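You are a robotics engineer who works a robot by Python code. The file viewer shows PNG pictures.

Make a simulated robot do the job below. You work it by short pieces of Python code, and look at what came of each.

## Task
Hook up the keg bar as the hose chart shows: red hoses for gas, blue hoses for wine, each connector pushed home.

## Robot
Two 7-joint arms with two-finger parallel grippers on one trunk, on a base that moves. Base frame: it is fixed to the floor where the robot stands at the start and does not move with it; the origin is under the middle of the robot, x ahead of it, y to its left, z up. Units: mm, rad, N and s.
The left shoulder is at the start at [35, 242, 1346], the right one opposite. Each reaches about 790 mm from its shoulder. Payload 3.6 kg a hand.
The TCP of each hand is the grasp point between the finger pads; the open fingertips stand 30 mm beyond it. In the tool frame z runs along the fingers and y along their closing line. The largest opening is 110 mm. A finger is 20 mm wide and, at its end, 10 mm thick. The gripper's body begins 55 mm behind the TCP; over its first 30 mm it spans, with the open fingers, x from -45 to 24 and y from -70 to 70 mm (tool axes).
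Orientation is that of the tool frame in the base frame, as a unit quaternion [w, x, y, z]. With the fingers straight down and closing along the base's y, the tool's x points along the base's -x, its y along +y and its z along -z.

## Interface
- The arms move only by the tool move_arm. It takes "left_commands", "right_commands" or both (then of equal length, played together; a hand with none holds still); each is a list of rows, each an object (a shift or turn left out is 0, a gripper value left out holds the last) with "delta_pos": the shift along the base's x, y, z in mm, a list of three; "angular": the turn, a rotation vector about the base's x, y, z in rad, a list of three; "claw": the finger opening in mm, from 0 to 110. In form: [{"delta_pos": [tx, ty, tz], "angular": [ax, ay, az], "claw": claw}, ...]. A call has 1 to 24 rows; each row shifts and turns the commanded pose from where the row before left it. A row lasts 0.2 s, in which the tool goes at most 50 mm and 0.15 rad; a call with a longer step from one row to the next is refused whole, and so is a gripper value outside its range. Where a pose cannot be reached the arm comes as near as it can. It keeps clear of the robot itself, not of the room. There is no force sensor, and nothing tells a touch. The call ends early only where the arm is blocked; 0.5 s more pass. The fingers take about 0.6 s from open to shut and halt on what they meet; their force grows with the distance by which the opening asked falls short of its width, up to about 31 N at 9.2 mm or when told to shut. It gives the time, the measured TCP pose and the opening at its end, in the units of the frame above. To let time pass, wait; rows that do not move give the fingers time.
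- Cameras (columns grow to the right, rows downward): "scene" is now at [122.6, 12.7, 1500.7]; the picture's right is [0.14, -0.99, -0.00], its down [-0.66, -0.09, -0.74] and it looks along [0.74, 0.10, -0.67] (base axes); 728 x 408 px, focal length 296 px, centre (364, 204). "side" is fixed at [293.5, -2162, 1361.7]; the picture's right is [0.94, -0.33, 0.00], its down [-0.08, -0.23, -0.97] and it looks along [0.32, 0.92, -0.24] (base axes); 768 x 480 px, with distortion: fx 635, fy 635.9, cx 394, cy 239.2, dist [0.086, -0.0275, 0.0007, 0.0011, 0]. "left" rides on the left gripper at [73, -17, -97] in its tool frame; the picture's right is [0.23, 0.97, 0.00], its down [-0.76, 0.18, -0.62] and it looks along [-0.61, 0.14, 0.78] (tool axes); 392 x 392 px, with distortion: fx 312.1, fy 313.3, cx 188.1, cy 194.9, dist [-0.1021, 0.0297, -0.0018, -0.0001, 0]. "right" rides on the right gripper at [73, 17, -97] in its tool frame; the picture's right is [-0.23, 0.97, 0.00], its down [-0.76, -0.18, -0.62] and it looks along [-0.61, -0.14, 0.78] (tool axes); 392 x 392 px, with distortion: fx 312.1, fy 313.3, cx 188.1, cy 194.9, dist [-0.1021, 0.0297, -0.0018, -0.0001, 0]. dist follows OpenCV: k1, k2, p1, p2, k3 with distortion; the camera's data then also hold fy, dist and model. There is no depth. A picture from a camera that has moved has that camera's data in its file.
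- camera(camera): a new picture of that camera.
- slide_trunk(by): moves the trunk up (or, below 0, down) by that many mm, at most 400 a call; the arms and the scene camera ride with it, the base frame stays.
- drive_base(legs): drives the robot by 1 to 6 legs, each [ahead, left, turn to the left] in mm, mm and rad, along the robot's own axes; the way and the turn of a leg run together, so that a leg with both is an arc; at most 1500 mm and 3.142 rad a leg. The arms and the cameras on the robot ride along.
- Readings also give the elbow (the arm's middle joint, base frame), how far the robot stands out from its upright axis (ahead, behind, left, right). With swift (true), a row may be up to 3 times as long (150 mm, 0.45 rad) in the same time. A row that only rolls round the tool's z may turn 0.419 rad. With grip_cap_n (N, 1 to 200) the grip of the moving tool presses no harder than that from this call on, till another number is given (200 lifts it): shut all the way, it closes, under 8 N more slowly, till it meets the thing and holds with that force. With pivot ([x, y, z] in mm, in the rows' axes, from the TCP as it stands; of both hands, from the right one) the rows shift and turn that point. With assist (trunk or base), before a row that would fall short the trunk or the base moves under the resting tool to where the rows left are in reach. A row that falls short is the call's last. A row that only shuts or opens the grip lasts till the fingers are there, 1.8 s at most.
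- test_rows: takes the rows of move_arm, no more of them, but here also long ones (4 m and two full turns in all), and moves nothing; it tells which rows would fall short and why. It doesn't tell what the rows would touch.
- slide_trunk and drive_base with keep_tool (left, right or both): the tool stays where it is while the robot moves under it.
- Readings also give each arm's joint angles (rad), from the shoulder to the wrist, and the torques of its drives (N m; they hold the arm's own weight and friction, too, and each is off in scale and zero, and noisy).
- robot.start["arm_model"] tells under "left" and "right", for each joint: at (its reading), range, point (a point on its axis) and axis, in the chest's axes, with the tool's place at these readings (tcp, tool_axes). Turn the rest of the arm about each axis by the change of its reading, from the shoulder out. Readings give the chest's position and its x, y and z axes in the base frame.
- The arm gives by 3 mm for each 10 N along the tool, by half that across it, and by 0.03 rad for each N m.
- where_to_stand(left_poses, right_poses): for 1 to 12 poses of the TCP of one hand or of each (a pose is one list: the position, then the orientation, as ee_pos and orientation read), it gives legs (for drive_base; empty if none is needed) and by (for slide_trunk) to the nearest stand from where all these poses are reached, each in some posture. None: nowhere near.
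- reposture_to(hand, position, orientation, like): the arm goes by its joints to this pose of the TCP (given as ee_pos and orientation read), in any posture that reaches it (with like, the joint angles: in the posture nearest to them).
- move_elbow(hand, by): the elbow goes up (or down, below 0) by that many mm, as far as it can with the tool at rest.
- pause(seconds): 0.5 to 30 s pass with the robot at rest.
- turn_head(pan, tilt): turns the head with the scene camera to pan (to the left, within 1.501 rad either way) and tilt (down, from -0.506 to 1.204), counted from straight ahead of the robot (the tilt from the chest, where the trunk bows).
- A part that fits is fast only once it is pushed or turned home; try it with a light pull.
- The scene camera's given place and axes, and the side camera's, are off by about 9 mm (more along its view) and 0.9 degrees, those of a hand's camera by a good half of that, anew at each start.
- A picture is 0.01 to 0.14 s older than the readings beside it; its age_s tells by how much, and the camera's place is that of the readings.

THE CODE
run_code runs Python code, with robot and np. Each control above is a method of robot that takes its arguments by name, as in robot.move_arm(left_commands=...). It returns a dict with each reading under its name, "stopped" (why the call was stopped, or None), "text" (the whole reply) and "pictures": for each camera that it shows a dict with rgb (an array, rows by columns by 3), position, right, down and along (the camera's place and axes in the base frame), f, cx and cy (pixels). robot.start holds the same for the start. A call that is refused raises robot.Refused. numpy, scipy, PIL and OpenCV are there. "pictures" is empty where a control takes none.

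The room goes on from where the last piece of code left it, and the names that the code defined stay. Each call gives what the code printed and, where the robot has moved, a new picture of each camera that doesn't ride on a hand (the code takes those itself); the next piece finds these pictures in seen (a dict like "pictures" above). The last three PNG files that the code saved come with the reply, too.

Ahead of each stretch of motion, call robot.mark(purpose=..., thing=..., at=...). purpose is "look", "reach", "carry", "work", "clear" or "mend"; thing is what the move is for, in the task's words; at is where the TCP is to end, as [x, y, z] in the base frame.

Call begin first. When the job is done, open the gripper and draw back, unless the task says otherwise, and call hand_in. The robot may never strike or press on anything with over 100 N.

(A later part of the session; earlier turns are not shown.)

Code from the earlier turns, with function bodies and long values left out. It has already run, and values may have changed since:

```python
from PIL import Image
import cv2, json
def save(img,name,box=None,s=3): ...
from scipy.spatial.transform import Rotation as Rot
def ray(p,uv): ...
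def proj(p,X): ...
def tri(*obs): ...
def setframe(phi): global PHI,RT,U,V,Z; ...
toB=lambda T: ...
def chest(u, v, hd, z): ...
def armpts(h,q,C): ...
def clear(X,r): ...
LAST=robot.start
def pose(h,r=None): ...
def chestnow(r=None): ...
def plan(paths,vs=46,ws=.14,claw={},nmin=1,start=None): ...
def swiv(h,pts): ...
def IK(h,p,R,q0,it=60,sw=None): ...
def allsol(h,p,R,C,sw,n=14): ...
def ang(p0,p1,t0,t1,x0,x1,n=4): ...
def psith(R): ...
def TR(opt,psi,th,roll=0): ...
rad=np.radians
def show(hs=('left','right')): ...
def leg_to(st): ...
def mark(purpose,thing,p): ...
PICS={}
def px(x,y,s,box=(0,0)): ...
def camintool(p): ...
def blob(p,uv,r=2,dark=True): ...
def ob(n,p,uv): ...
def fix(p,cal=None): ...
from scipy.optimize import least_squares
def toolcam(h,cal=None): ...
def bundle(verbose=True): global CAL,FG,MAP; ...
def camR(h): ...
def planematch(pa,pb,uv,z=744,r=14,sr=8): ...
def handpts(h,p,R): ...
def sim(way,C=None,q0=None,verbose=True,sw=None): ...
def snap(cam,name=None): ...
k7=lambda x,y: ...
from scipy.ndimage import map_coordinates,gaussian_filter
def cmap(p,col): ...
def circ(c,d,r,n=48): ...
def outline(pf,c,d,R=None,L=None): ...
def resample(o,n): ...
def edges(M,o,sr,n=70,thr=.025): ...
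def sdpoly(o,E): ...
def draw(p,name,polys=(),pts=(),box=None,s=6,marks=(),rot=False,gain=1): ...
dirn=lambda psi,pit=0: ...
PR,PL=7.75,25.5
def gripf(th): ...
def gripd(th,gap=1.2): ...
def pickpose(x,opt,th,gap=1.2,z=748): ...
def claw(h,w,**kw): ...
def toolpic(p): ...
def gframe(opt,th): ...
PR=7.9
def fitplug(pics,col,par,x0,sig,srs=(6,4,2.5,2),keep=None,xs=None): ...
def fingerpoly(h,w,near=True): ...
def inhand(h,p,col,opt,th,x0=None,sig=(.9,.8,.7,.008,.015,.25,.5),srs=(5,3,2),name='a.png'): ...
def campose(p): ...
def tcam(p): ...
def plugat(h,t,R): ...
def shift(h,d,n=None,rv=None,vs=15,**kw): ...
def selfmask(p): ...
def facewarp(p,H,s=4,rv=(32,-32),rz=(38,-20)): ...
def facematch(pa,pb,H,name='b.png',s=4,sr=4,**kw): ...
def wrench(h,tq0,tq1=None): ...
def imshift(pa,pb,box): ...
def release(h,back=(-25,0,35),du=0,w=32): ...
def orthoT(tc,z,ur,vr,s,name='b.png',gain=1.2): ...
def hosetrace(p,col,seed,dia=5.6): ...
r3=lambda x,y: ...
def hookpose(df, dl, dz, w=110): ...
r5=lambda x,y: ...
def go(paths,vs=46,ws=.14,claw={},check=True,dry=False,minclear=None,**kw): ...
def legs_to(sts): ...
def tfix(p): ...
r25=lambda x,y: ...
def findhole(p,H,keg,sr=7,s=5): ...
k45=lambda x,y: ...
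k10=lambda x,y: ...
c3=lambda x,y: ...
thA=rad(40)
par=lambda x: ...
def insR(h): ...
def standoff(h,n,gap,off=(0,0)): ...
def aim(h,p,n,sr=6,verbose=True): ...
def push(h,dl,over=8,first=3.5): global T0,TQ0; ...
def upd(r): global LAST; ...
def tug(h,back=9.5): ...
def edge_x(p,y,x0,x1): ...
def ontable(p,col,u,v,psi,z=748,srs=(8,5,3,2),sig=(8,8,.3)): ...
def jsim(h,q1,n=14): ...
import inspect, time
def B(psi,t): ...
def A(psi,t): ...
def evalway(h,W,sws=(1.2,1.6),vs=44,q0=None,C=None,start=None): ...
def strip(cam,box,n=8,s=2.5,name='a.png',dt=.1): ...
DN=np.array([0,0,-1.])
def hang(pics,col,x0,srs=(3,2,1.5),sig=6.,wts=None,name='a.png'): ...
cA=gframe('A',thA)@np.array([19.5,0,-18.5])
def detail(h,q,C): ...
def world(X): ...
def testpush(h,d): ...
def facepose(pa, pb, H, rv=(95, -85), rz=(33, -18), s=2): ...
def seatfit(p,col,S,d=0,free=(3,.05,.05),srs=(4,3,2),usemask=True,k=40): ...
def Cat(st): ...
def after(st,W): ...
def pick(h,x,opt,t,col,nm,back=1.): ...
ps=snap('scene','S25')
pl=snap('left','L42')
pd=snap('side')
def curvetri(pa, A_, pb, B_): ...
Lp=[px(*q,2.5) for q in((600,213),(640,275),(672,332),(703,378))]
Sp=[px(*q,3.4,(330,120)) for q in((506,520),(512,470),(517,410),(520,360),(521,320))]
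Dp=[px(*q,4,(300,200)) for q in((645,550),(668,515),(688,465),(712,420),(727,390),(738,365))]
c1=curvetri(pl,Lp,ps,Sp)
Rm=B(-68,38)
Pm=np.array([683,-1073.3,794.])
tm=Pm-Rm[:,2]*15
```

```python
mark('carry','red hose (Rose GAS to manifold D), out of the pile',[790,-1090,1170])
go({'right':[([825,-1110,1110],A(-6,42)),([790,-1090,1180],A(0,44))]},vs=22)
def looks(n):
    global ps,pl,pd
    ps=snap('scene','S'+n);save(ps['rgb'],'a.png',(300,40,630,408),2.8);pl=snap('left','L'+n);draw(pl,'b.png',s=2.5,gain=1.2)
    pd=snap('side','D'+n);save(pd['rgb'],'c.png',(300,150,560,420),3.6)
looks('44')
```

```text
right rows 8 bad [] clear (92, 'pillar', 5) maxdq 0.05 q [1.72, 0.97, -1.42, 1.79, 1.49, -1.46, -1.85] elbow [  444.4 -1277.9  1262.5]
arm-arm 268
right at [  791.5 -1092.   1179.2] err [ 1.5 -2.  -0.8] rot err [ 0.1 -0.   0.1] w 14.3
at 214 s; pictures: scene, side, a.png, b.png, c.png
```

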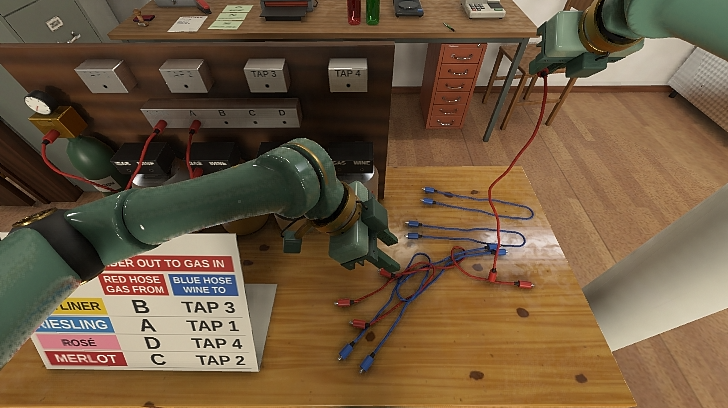

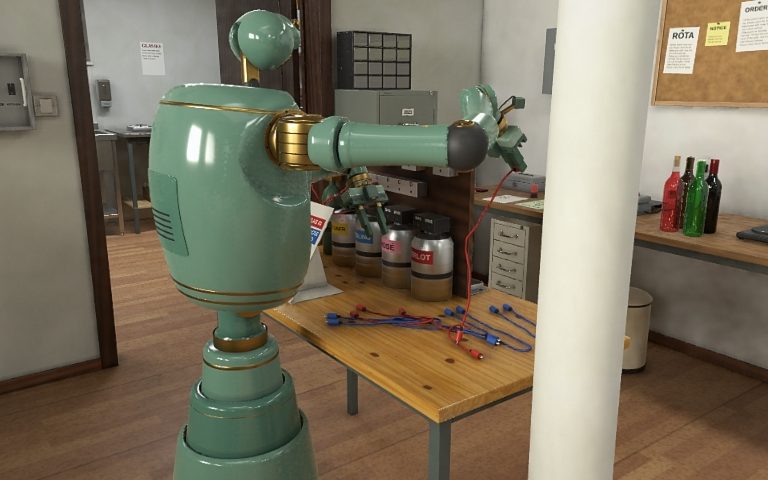

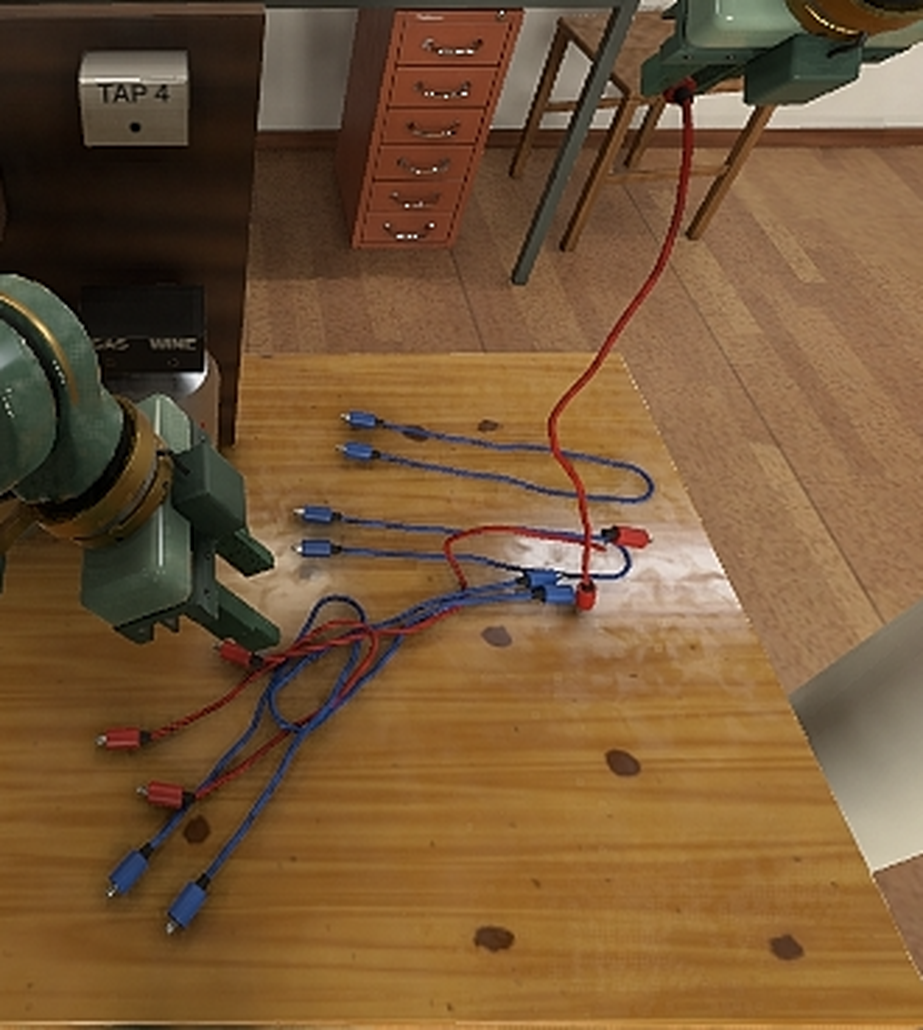

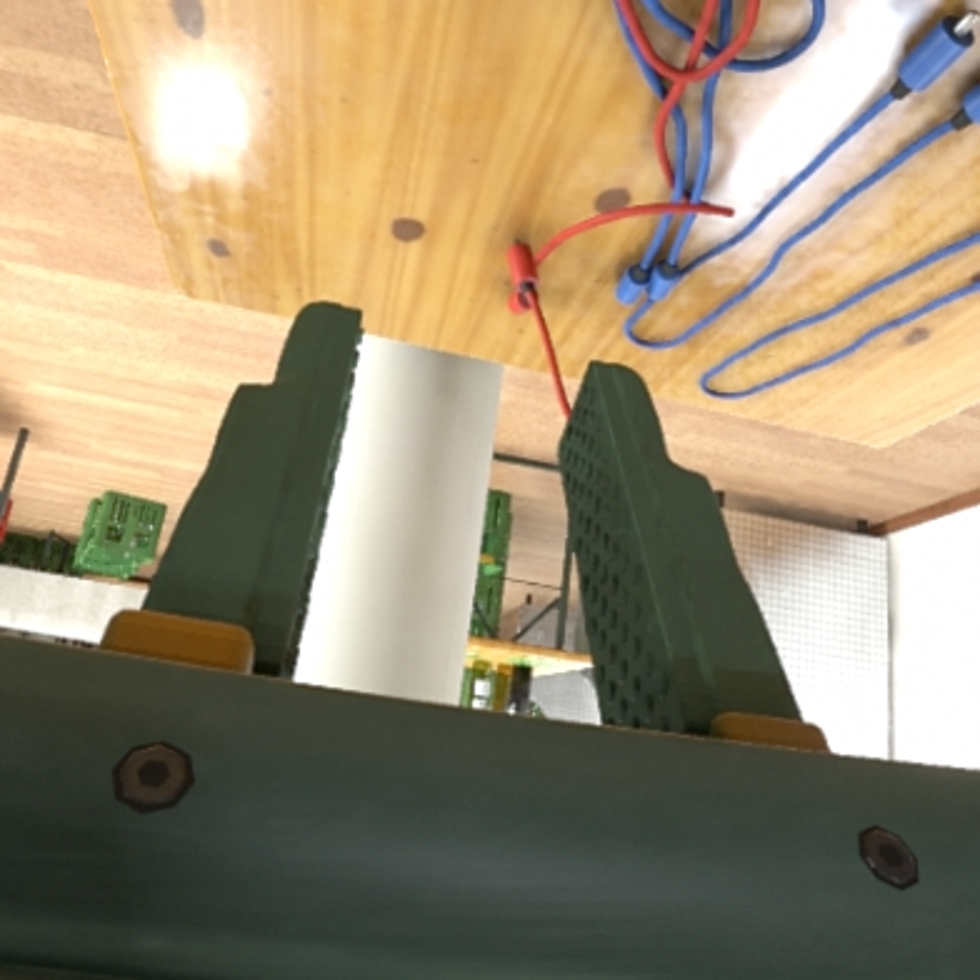

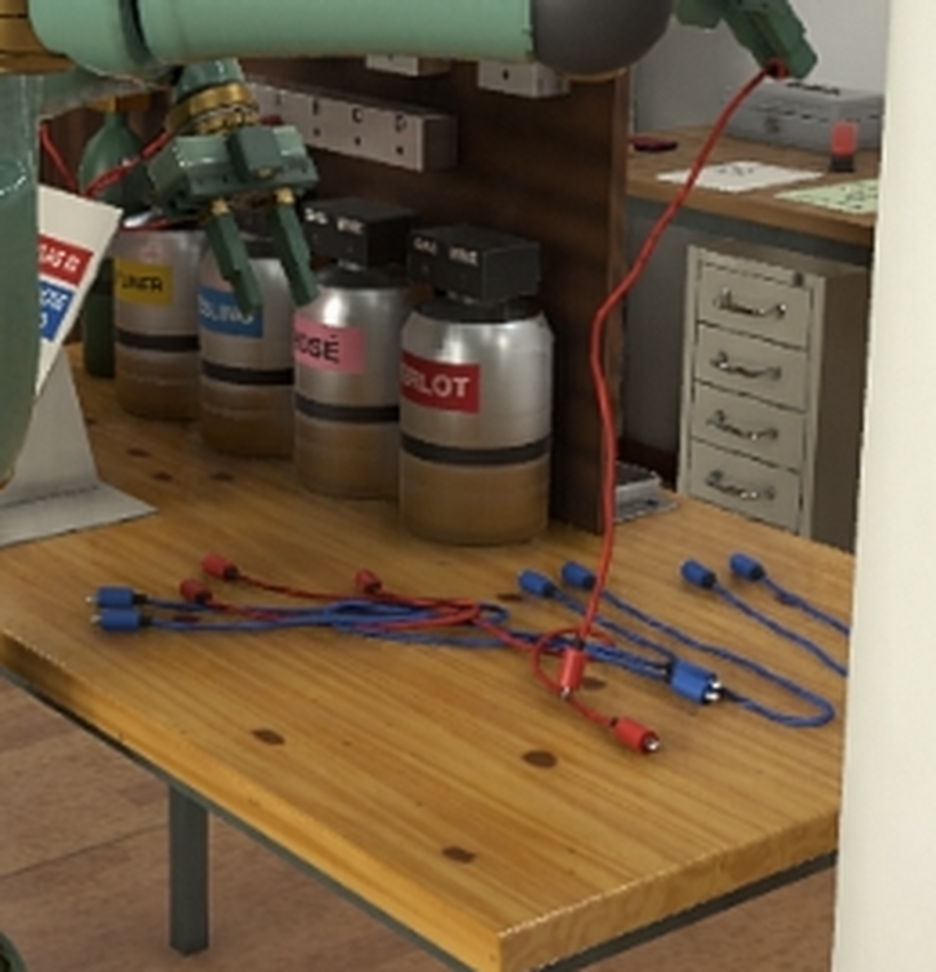

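```python
def glide(h,p,R,T=1.27,m=1,extra=0,dry=False):
    # velocity ramps that each last a whole swing period; the height leads
    p0,R0=pose(h);dt=.2;Tt=T*(1+m);n=int(np.ceil(Tt/dt));tt=np.linspace(0,n*dt,2001);v=np.clip(np.minimum(np.minimum(tt/T,1),(Tt-tt)/T),0,None);s=np.cumsum(v);s/=s[-1]
    k=np.interp(np.arange(n+1)*dt,tt,s);k[0]=0;kz=np.sin(np.clip(np.arange(n+1)/(n*.7),0,1)*np.pi/2)**2;d=np.array(p,float)-p0;rv=Rot.from_matrix(R@R0.T).as_rotvec()
    P=p0+np.stack([k*d[0],k*d[1],kz*d[2]],1);rows=[{'delta_pos':toB(P[i+1]-P[i]).round(3).tolist(),'angular':toB(rv*(k[i+1]-k[i])).round(5).tolist()} for i in range(n)]
    sim({h:[(P[i],Rot.from_rotvec(rv*k[i]).as_matrix()@R0) for i in range(n+1)]})
    tx=robot.test_rows(**{h+'_commands':rows})['text']
    if 'every row is in reach' not in tx: print(tx);raise RuntimeError('not in reach')
    if not dry: upd(robot.move_arm(**{h+'_commands':rows}));print(h,'at',pose(h)[0])
glide('right',[665,-990,1292],A(0,46))
strip('left',(110,60,290,220),s=2)
```

```text
right rows 13 bad [] clear (91, 'pillar', 0) maxdq 0.1 q [1.86, 0.82, -1.13, 2.15, 1.98, -2.19, -1.16] elbow [  471.5 -1246.7  1302.7]
arm-arm 217
right at [ 664.3 -989.2 1293.9]
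at 219 s; pictures: scene, side, a.png
```

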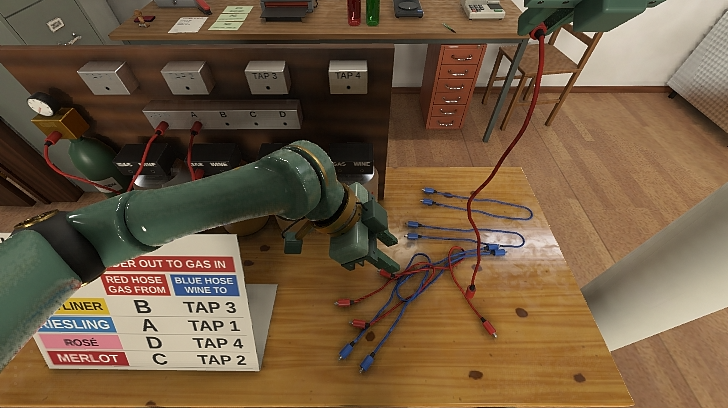

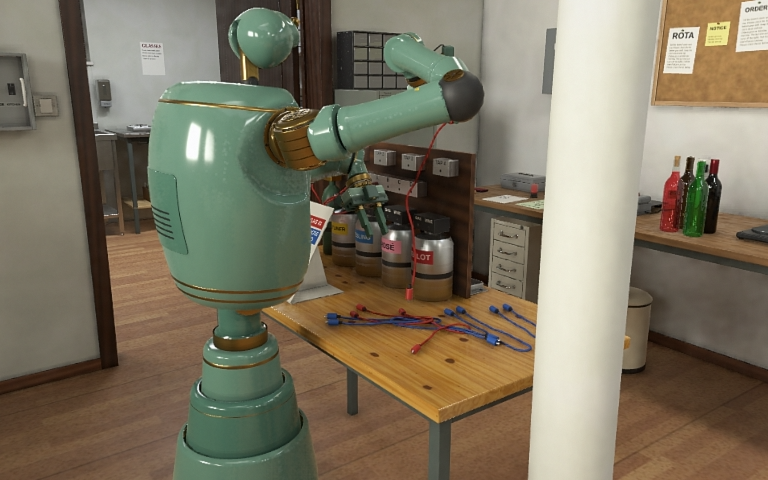

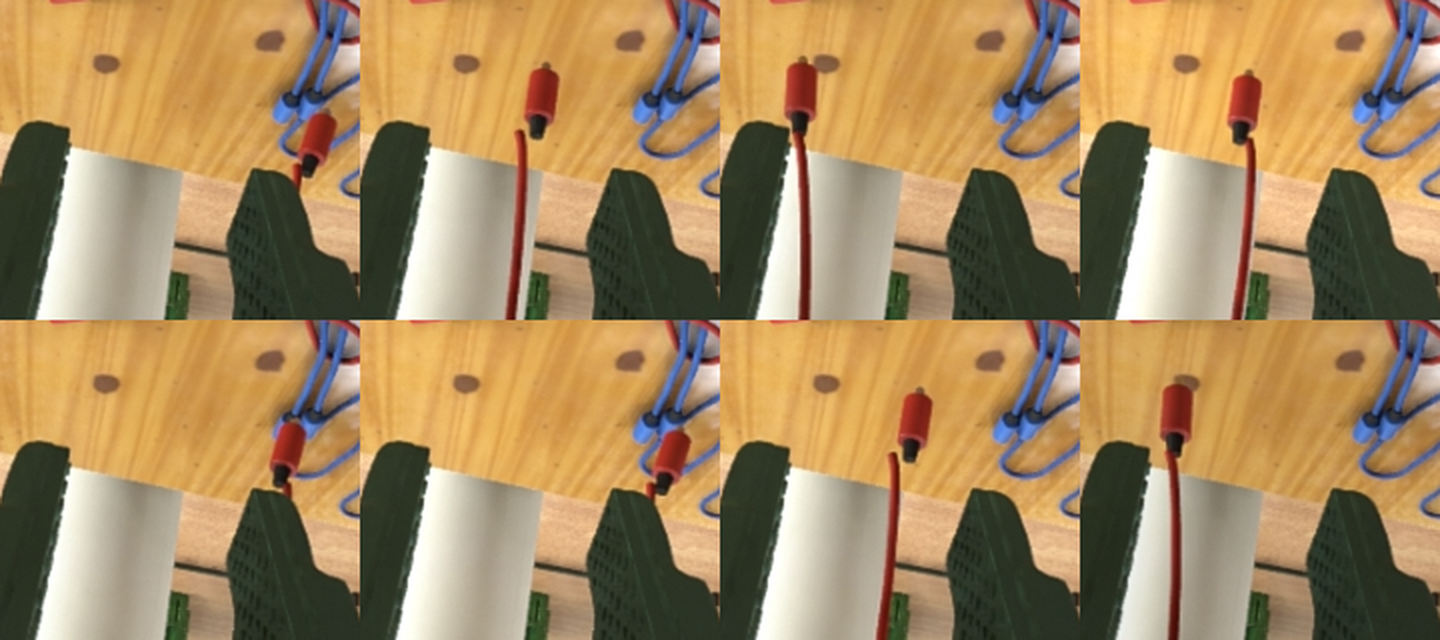

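```python
def still(cam='left',n=4):
    I=[gaussian_filter(np.asarray(robot.camera(camera=cam)['pictures'][cam]['rgb'],float),(1,1,0)) for i in range(n) if not time.sleep(.15)]
    return int(max((np.abs(a_-I[0]).max(2)>30).sum() for a_ in I[1:]))
upd(robot.pause(seconds=30));print(still())
ps=snap('scene','S26');pd=snap('side','D26');pl=snap('left','L45')
def findhang(pics,col,guess,rng_=(70,70,45),st=3):
    # voxel search: where do all cameras see the colour on a vertical plug, and not beside its lower end
    g=np.array(guess,float);G=np.stack(np.meshgrid(*[np.arange(-r,r+1,st) for r in rng_],indexing='ij'),-1).reshape(-1,3)+g;S=np.zeros(len(G))
    for p in pics:
        tc=tfix(p);M=cmap(p,col);M=(M>(.03 if col=='red' else .1))*1.;e=np.cross(g-tc['position'],Z);e/=np.linalg.norm(e)
        f=lambda d:map_coordinates(M,proj(tc,G+d).T[::-1],order=1)
        S+=np.mean([f(e*a_+Z*b_) for a_ in(-5,5) for b_ in(-9,0,9)],0)-.3*f(-Z*24)
    i=S.argmax();print('voxel',G[i],S[i]/len(pics));return G[i]
X=findhang([pl,pd,ps],'red',pose('right')[0]+[-58,0,-442]);pc=hang([pl,pd,ps],'red',X)
```

```text
0
voxel [  602.  -1004.7   846.1] 0.984004045433525
hanging plug [  602.  -1000.8   853.2] res 0.30 [39, 70, 58]
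at 252 s; pictures: scene, side, a.png
```

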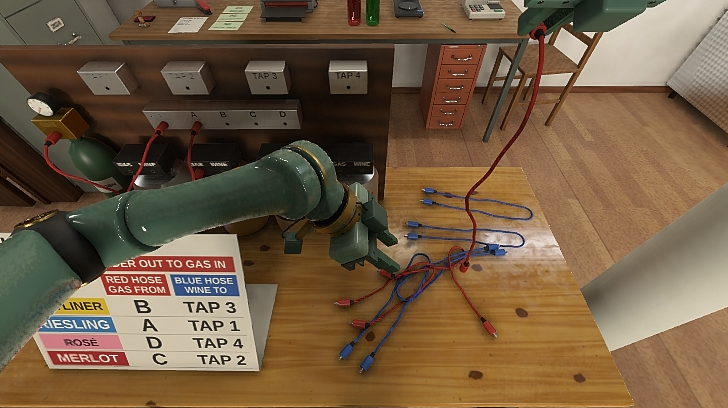

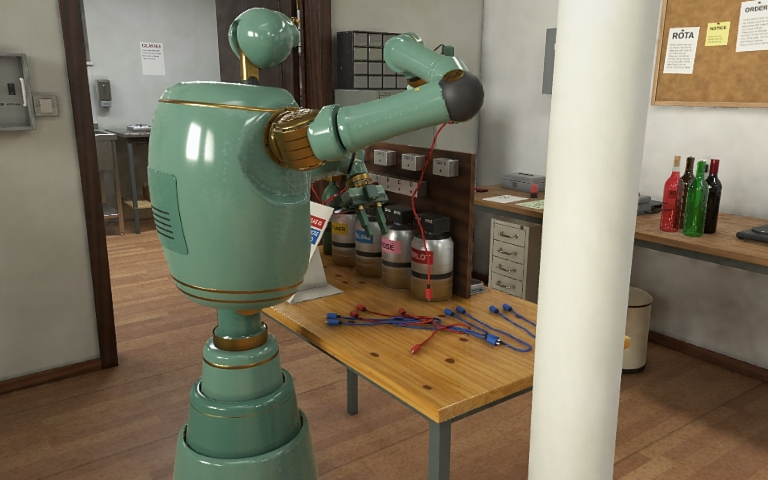

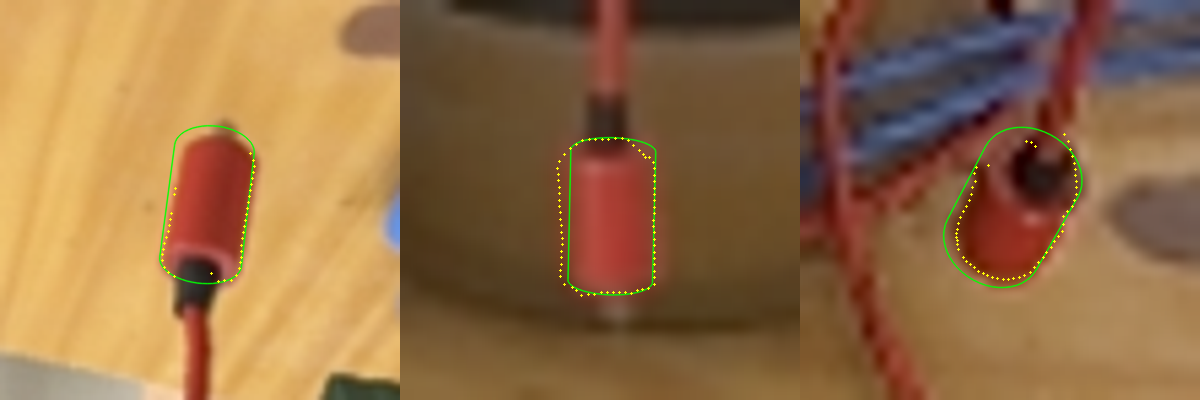

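```python
def hang2(pics,col,x0,srs=(4,2.5,2),name='a.png',wts=None,d0=(0,0)):
    tcs=[tfix(p) for p in pics];Ms=[cmap(p,col) for p in pics];x0=np.r_[x0,d0];x=x0.copy();wts=wts or [1]*len(pics);sig=np.array([6,6,6,.15,.15])
    D=lambda y:np.array([y[3],y[4],-1])/np.sqrt(1+y[3]**2+y[4]**2);O=lambda tc,y:outline(tc,y[:3],D(y))
    for sr in srs:
        E=[]
        for p,tc,M in zip(pics,tcs,Ms):
            e=edges(M,O(tc,x),sr)
            if p['cam'] in('left','right') and len(e):
                m=selfmask(p);e=e[m[np.clip(e[:,1].round().astype(int),0,391),np.clip(e[:,0].round().astype(int),0,391)]>0]
            E.append(e)
        res=lambda y:np.concatenate([w_*sdpoly(O(tc,y),e) for tc,e,w_ in zip(tcs,E,wts) if len(e)]);w=1
        for it in range(3):
            x=least_squares(lambda y:np.r_[w*res(y),(y-x0)/sig],x,x_scale=sig,max_nfev=15).x;w=1/np.sqrt(1+(res(x)/.6)**2)
    ims=[]
    for p,tc,e in zip(pics,tcs,E):
        m=proj(tc,x[:3]);k=max(14,int(1.0*np.ptp(O(tc,x),axis=0).max()));b=(int(m[0])-k,int(m[1])-k,int(m[0])+k,int(m[1])+k)
        pin=proj(tc,[x[:3]+D(x)*(PL/2+10),x[:3]-D(x)*(PL/2+10)])
        ims.append(cv2.resize(draw(p,None,[O(tc,x)],[e],b,190/k,marks=list(pin),gain=1.2),(380,380)))
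    if name: Image.fromarray(np.hstack(ims)).save(name)
    print('hanging plug',x[:3],'tilt deg (u,v)',np.degrees(x[3:]),'res %.2f'%np.median(np.abs(res(x))),[len(e) for e in E]);return x[:3],D(x)
Rh=B(-90,50);tg=pc-Rh@cA
mark('reach','red hose (Rose GAS to manifold D), second connector',tg)
go({'left':[(tg-Rh[:,2]*45,Rh)]},vs=40)
pl2=snap('left','L46');pr=snap('right','R25')
pc2,dd=hang2([pl2,pd,pl,ps],'red',pc);draw(pr,'b.png',s=2,gain=1.2)
```

```text
left rows 5 bad [] clear (25, 'chart', 5) maxdq 0.17 q [1.01, 0.15, -1.45, 1.43, 1.5, -0.79, -0.28] elbow [ 495.7 -536.  1063.5]
arm-arm 216
left at [ 602.3 -948.9  900.7] err [ 0.4 -1.1 -0.9] rot err [ 0.4 -0.2 -0.3] w 38.2
hanging plug [  602.7 -1001.4   854.5] tilt deg (u,v) [ 4.  -9.9] res 0.53 [57, 70, 63, 59]
at 253 s; pictures: scene, side, a.png, b.png
```

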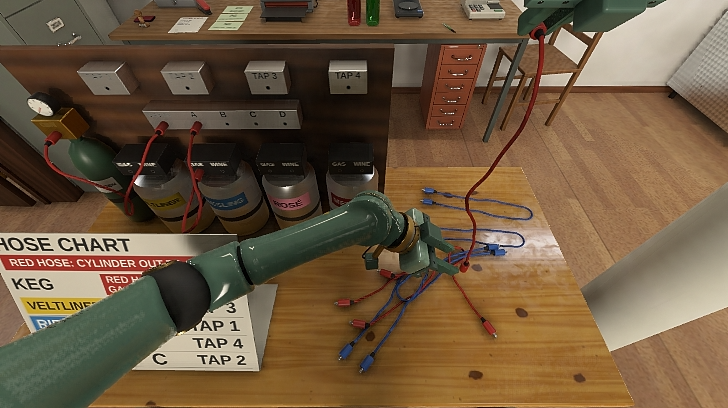

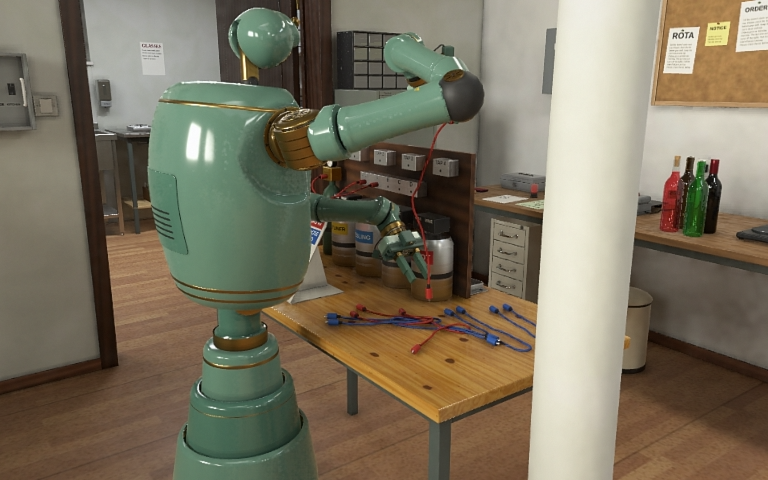

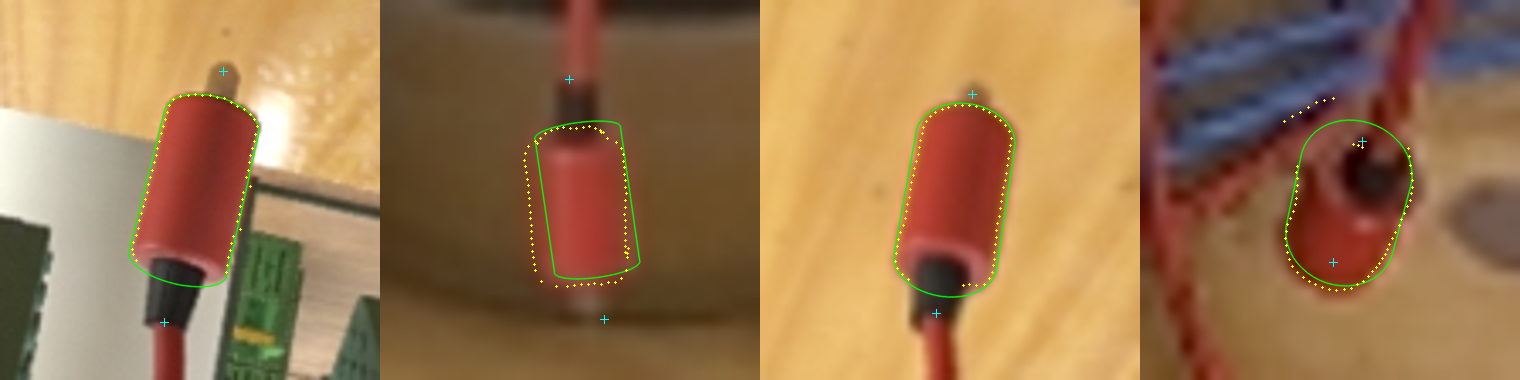

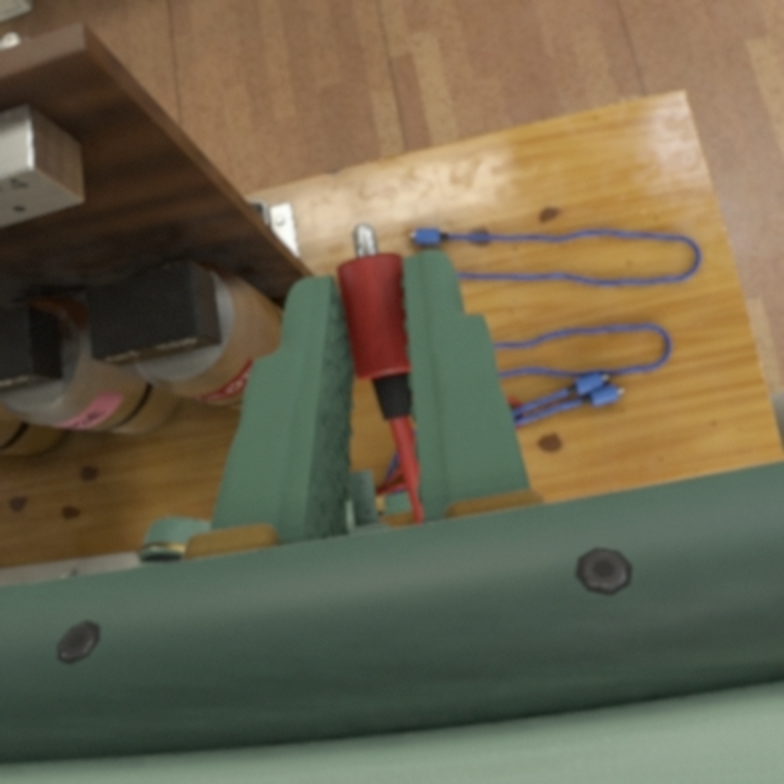

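```python
tc=tfix(pl2);m=proj(tc,pc2);b=(int(m[0])-34,int(m[1])-48,int(m[0])+34,int(m[1])+48)
ims=[draw(pl2,None,box=b,s=7,gain=1.2)]
for t_ in(4,9):
    d_=np.array([.04,-np.sin(rad(t_)),-np.cos(rad(t_))]);d_/=np.linalg.norm(d_);c_=pc2
    ims.append(draw(pl2,None,[proj(tc,circ(c_-d_*PL/2,d_,PR)),proj(tc,circ(c_+d_*PL/2,d_,PR)),proj(tc,circ(c_-d_*(PL/2+10),d_,3.3)),proj(tc,circ(c_-d_*PL/2,d_,4.4))],box=b,s=7,gain=1.2))
Image.fromarray(np.hstack(ims)).save('a.png')
p_=PICS['L33'];tc=tfix(p_);c_=np.array([598.3,-986.3,845.]);m=proj(tc,c_);b=(int(m[0])-34,int(m[1])-48,int(m[0])+34,int(m[1])+48);d_=DN
Image.fromarray(np.hstack([draw(p_,None,box=b,s=7,gain=1.2),draw(p_,None,[proj(tc,circ(c_-d_*PL/2,d_,PR)),proj(tc,circ(c_+d_*PL/2,d_,PR)),proj(tc,circ(c_-d_*(PL/2+10),d_,3.3)),proj(tc,circ(c_-d_*PL/2,d_,4.4))],box=b,s=7,gain=1.2)])).save('b.png')
```

```text
at 253 s; pictures: a.png, b.png
```

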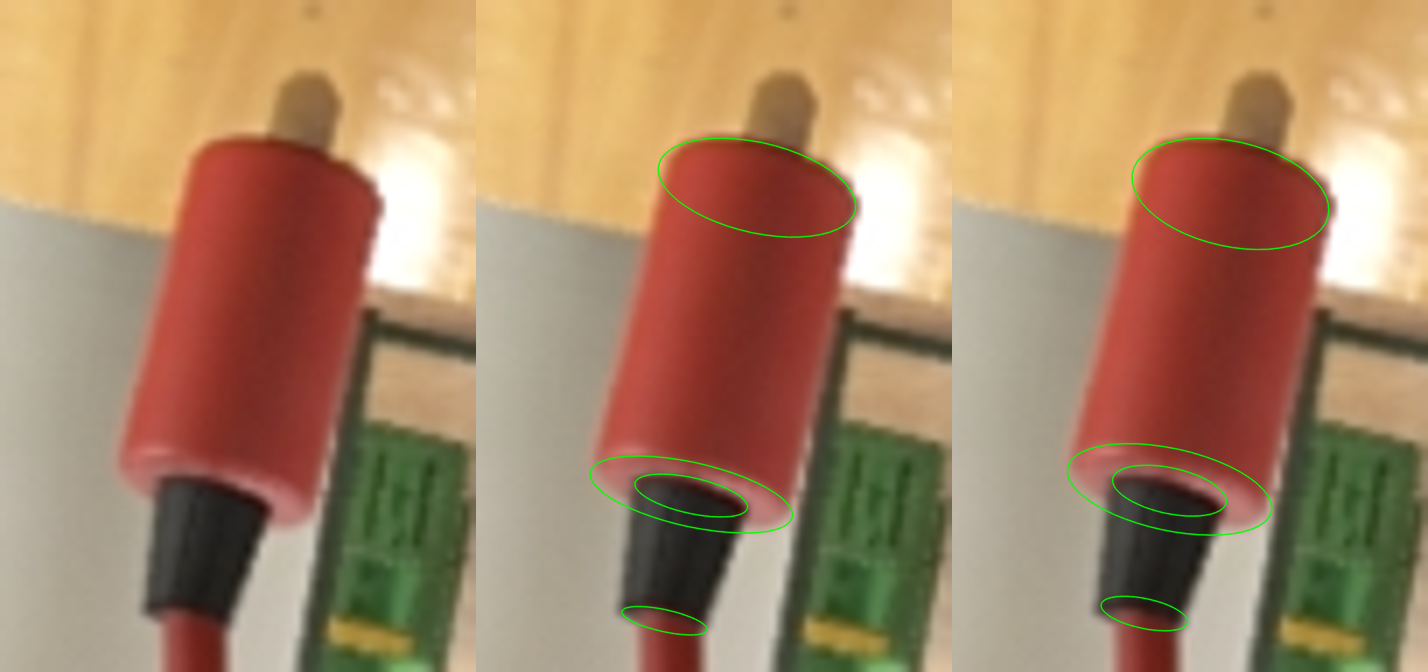

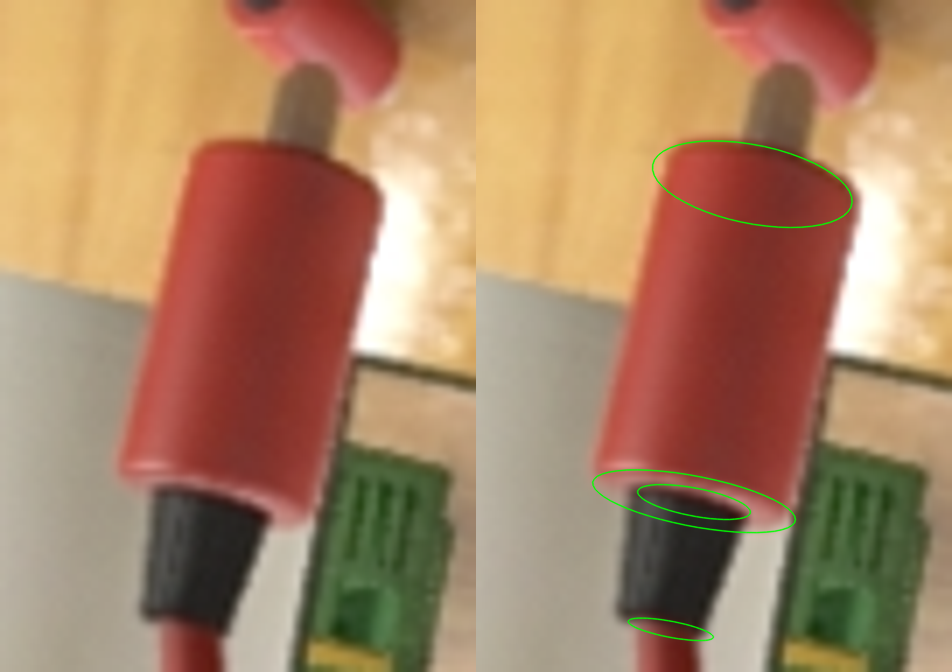

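```python
Rh2=B(-90,54.8);tg=np.array([602.6,-1001.2,854.2])-Rh2@cA
go({'left':[(tg,Rh2)]},vs=20);claw('left',0)
p=snap('left','L47');inhand('left',p,'red','A',thA,x0=[19,0,-18.8]);show()
b=(160,95,225,205);Image.fromarray(np.hstack([draw(PICS['L34'],None,box=b,s=7,gain=1.4),draw(p,None,box=b,s=7,gain=1.4)])).save('b.png')
```

```text
left rows 3 bad [] clear (32, 'chart', 0) maxdq 0.09 q [0.83, 0.01, -1.28, 1.23, 1.51, -0.79, -0.56] elbow [ 462.1 -576.8 1026.4]
arm-arm 270
left at [ 601.5 -979.5  870.9] err [-1.1  1.6 -1.2] rot err [0.1 0.3 0.2] w 38.2
left width 14.6
left in hand f,l,up [ 20.2   0.5 -19.3] prior [ 19.    0.  -18.8] yaw,pitch [0.  0.6] R,L [ 7.6 24.3] res 0.21 47
t 255.0 stand [191.063, -790.335, -0.001] chest [ 225.9 -794.1 1253.3]
left [ 601.1 -980.1  871.3] yaw of y 90.3 tilt -54.7 w 14.6 q [0.78, -0.0, -1.21, 1.23, 1.47, -0.85, -0.55] sw 0.83 elbow [ 454.  -580.2 1016.8] (47, 'chart')
right [ 664.  -988.8 1294.1] yaw of y 0.1 tilt 46.1 w 14.3 q [2.04, 0.87, -1.36, 2.16, 1.92, -1.97, -1.24] sw 1.54 elbow [  449.1 -1255.6  1337.3] (106, 'pillar')
at 255 s; pictures: scene, side, a.png, b.png
```

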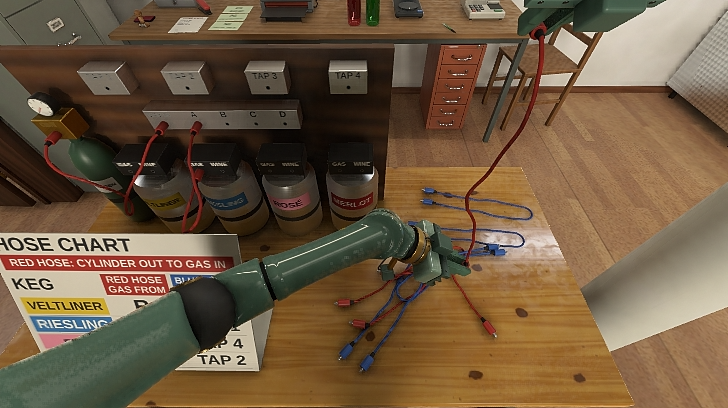

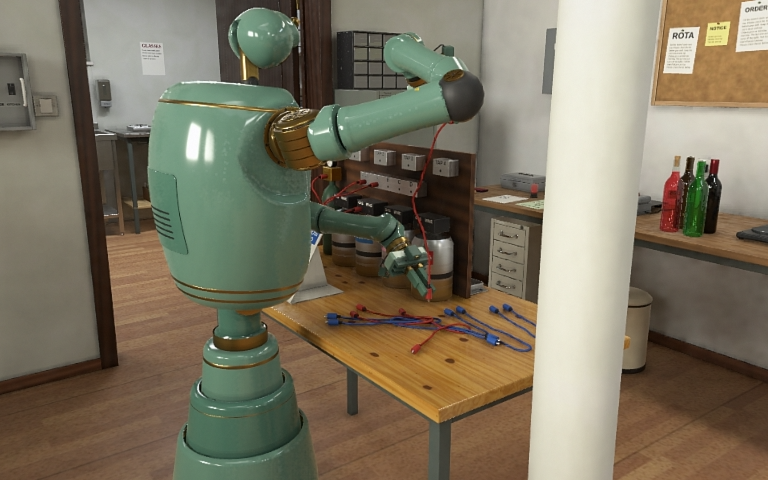

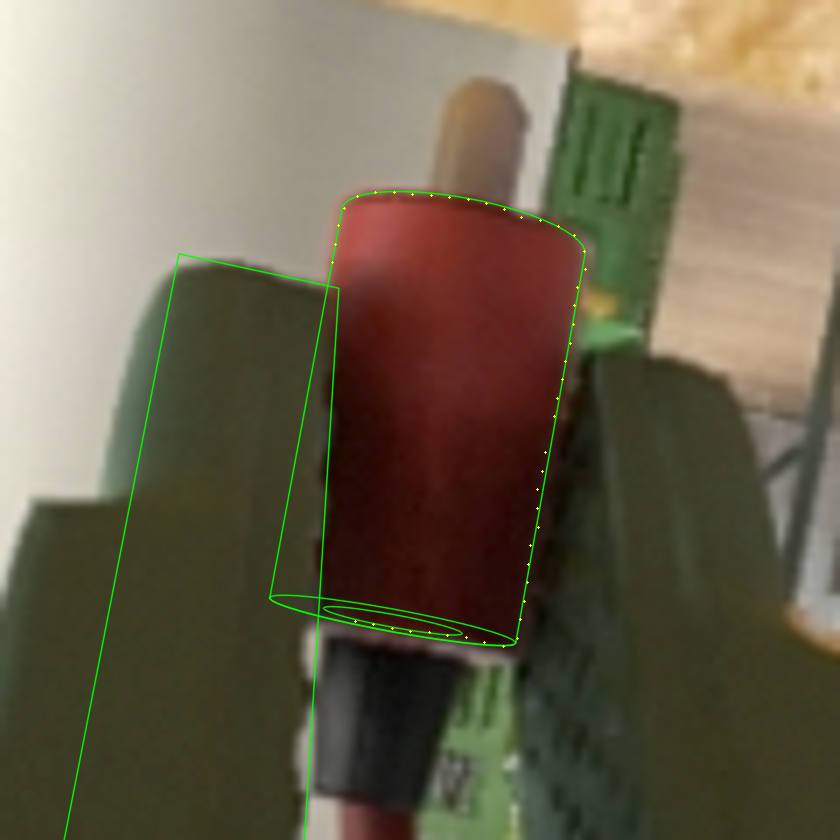

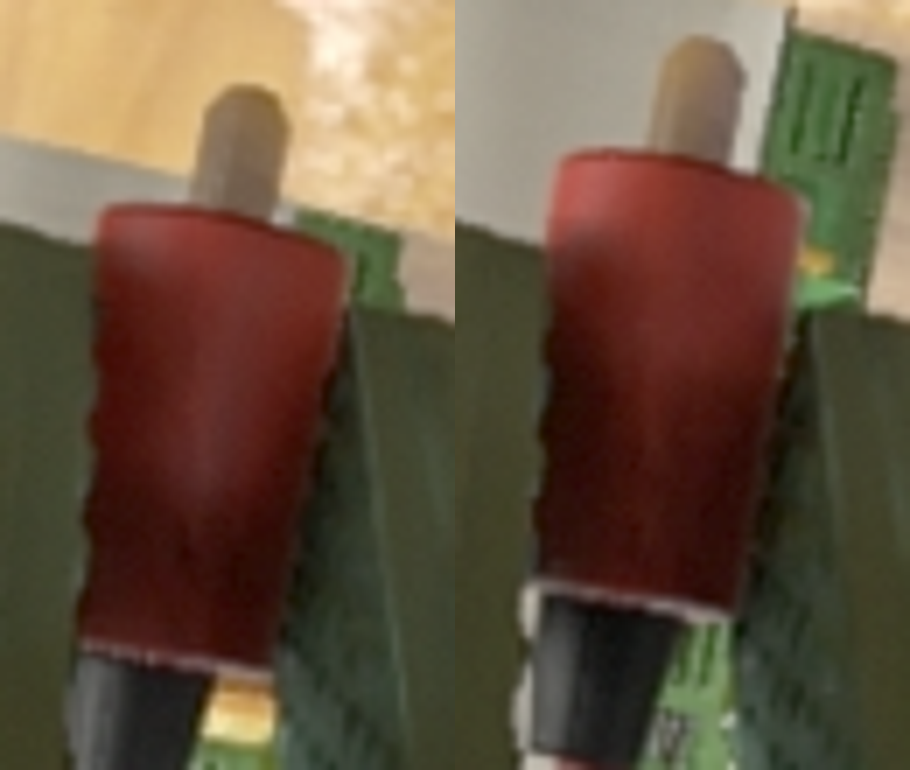

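```python
def reach(h,n,st,cz=1250,sw=1.3):
    Cp=chest(st[0]+22,st[1],st[2],cz);out=[]
    for gap in(30,-12):
        p_,R_=standoff(h,n,gap);s=[q for q in allsol(h,p_,R_,Cp,sw,6) if q[5]<0 and q[1]<1.5]
        out.append((np.round(s[0],2).tolist(),clear(*armpts(h,s[0],Cp)[:2])) if s else None)
    print(h,n,st,out)
print(chest(191+22,-790,0,1250)[0],chestnow()[0])
for v in(-790,-720,-660):
    reach('left','G3',[191,v,0]);reach('right','D',[191,v,0])
```

```text
[ 228. -790. 1250.] [ 225.9 -794.1 1253.3]
left G3 [191, -790, 0] [([0.99, 0.8, -1.24, 2.02, 0.99, -1.61, -1.47], (37, 'chart')), ([1.05, 0.73, -1.25, 1.85, 1.0, -1.52, -1.58], (57, 'keg'))]
right D [191, -790, 0] [([1.41, -0.38, -1.4, 0.84, 1.1, -1.64, -1.4], (53, 'taps')), None]
left G3 [191, -720, 0] [([1.1, 0.6, -1.37, 1.96, 1.01, -1.74, -1.29], (37, 'chart')), ([1.13, 0.55, -1.35, 1.79, 1.0, -1.62, -1.42], (57, 'keg'))]
right D [191, -720, 0] [([1.37, -0.1, -1.39, 1.22, 1.15, -1.77, -1.3], (53, 'taps')), ([1.4, -0.18, -1.38, 0.97, 1.11, -1.6, -1.5], (18, 'taps'))]
left G3 [191, -660, 0] [([1.15, 0.43, -1.44, 1.86, 1.04, -1.81, -1.17], (37, 'chart')), ([1.18, 0.39, -1.41, 1.69, 1.02, -1.69, -1.32], (57, 'keg'))]
right D [191, -660, 0] [([1.35, 0.09, -1.38, 1.44, 1.18, -1.81, -1.29], (53, 'taps')), ([1.38, 0.03, -1.37, 1.22, 1.14, -1.66, -1.46], (18, 'taps'))]
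at 255 s; pictures: none, as the robot has not moved
```

```python
mark('carry','red hose to Rose GAS',standoff('left','G3',30)[0])
stP=[193,-660,0]
W={'left':[([603,-945,915],B(-100,45)),([625,-840,1010],B(-140,2)),([680,-735,1085],insR('left'))],'right':[([700,-975,1180],insR('right'))]}
cmd,way=plan(W,vs=44);q1=sim(way);C1=Cat(stP)
for h in q1: print(h,detail(h,q1[h],C1))
go(W,vs=44,check=False);show()
for h in q1: print(h,detail(h,np.array(LAST[h+'_joint angles']),C1))
```

```text
left rows 18 bad [] clear (38, 'chart', 3) maxdq 0.25 q [0.98, 0.23, -0.91, 2.04, 1.37, -2.58, -1.07] elbow [ 496.5 -503.1 1070.5]
right rows 18 bad [] clear (101, 'pillar', 9) maxdq 0.02 q [1.77, 0.81, -1.44, 2.12, 1.65, -1.84, -1.27] elbow [  478.3 -1242.9  1280.3]
arm-arm 45
left [('chart', 52, [498.0, -372.0, 1070.0], np.float64(55.0)), ('gusset', 58, [509.0, -411.0, 1097.0], np.float64(52.833333333333336)), ('taps', 150, [675.0, -587.0, 1209.0], np.float64(20.0))]
right [('taps', 176, [671.0, -784.0, 1239.0], np.float64(10.0)), ('board', 202, [671.0, -784.0, 1239.0], np.float64(10.0)), ('pillar', 220, [481.0, -1112.0, 1280.0], np.float64(55.0))]
left at [ 681.2 -736.7 1084.4] err [ 1.2 -1.7 -0.6] rot err [ 0.  -0.   0.1] w 14.5
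right at [ 702.  -975.1 1179.2] err [ 2.  -0.1 -0.8] rot err [-0.1 -0.3 -0.1] w 14.3
t 259.9 stand [191.063, -790.335, -0.001] chest [ 226.1 -793.9 1253.6]
left [ 681.2 -736.7 1084.4] yaw of y 0.1 tilt 39.4 w 14.5 q [1.51, 0.43, -1.48, 2.04, 1.45, -2.03, -0.93] sw 1.49 elbow [ 535.3 -444.4 1209.6] (142, 'chart')
right [ 702.  -975.1 1179.2] yaw of y -0.3 tilt 40.4 w 14.3 q [1.77, 0.82, -1.44, 2.12, 1.64, -1.84, -1.27] sw 1.54 elbow [  480.7 -1243.4  1275.8] (101, 'pillar')
left [('gusset', 97, [613.0, -580.0, 1110.0], np.float64(10.0)), ('chart', 99, [613.0, -580.0, 1110.0], np.float64(10.0)), ('taps', 149, [675.0, -588.0, 1206.0], np.float64(20.0))]
right [('taps', 173, [672.0, -785.0, 1237.0], np.float64(10.0)), ('board', 200, [672.0, -785.0, 1237.0], np.float64(10.0)), ('pillar', 220, [481.0, -1113.0, 1279.0], np.float64(55.0))]
at 260 s; pictures: scene, side
```

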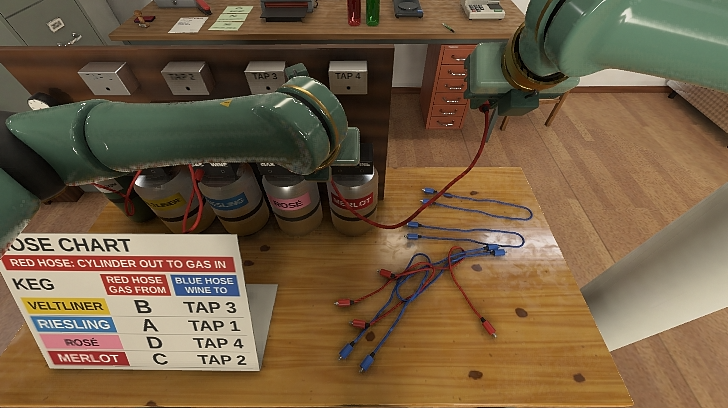

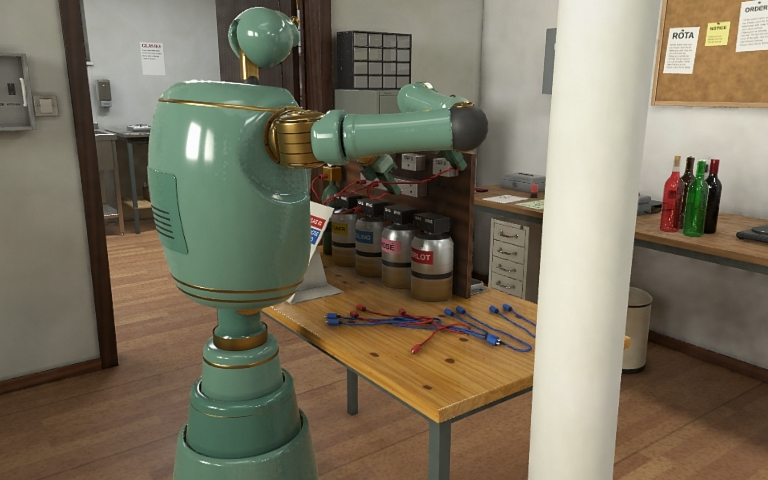

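```python
upd(robot.drive_base(legs=legs_to([stP])))
pS,RS=standoff('left','G3',18)
go({'left':[(pS+[-22,0,40],RS),(pS+[-8,0,6],RS),(pS,RS)],'right':[([720,-820,1120],insR('right'))]},vs=35);show()
def look(h,n,nm,rot=False):
    p=snap(h,nm);H,dl,m,sc=aim(h,p,n);c=proj(tcam(p),plugat(h,*campose(p))[0]);cx,cy=int(c[0]),int(c[1])
    im1=draw(p,None,marks=[m],box=(cx-70,cy-80,cx+70,cy+60),s=5.6,gain=1.4,rot=rot);im2=draw(p,None,s=2,gain=1.3,rot=rot);Image.fromarray(np.hstack([im1,im2])).save('a.png');return p,H,dl
p,H,dl=look('left','G3','L48');testpush('left',dl[0]+12)
```

```text
left rows 5 bad [] clear (44, 'chart', 4) maxdq 0.1 q [1.34, 0.44, -1.59, 1.82, 1.07, -1.68, -1.15] elbow [ 526.9 -317.4 1157.4]
right rows 5 bad [] clear (137, 'taps', 5) maxdq 0.05 q [1.63, 0.72, -1.48, 2.06, 1.45, -1.77, -1.25] elbow [  500.5 -1091.7  1244.9]
arm-arm 115
left at [ 725.4 -593.1  979.5] err [1.7 1.6 1.6] rot err [ 0.  -0.   0.1] w 14.5
right at [ 718.5 -819.4 1121.4] err [-1.5  0.6  1.4] rot err [-0.1 -0.3  0. ] w 14.3
t 263.9 stand [193.688, -665.662, -0.001] chest [ 228.1 -664.8 1253.2]
left [ 725.4 -593.1  979.5] yaw of y 0.1 tilt 39.4 w 14.5 q [1.31, 0.44, -1.55, 1.82, 1.06, -1.7, -1.17] sw 1.45 elbow [ 524.4 -314.8 1152.3] (50, 'chart')
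right [ 718.5 -819.4 1121.4] yaw of y -0.1 tilt 40.5 w 14.3 q [1.64, 0.73, -1.49, 2.06, 1.45, -1.77, -1.24] sw 1.54 elbow [  502.3 -1093.6  1248. ] (138, 'taps')
G3 hole [ 775.3 -594.2  958.6] map [ 774.5 -594.2  958.4] score 0.57 plug face [ 758.3 -593.3  960.4] dir [1.0, 0.002, -0.001] delta [17.  -0.9 -1.8]
every row is in reach
at 264 s; pictures: scene, side, a.png
```

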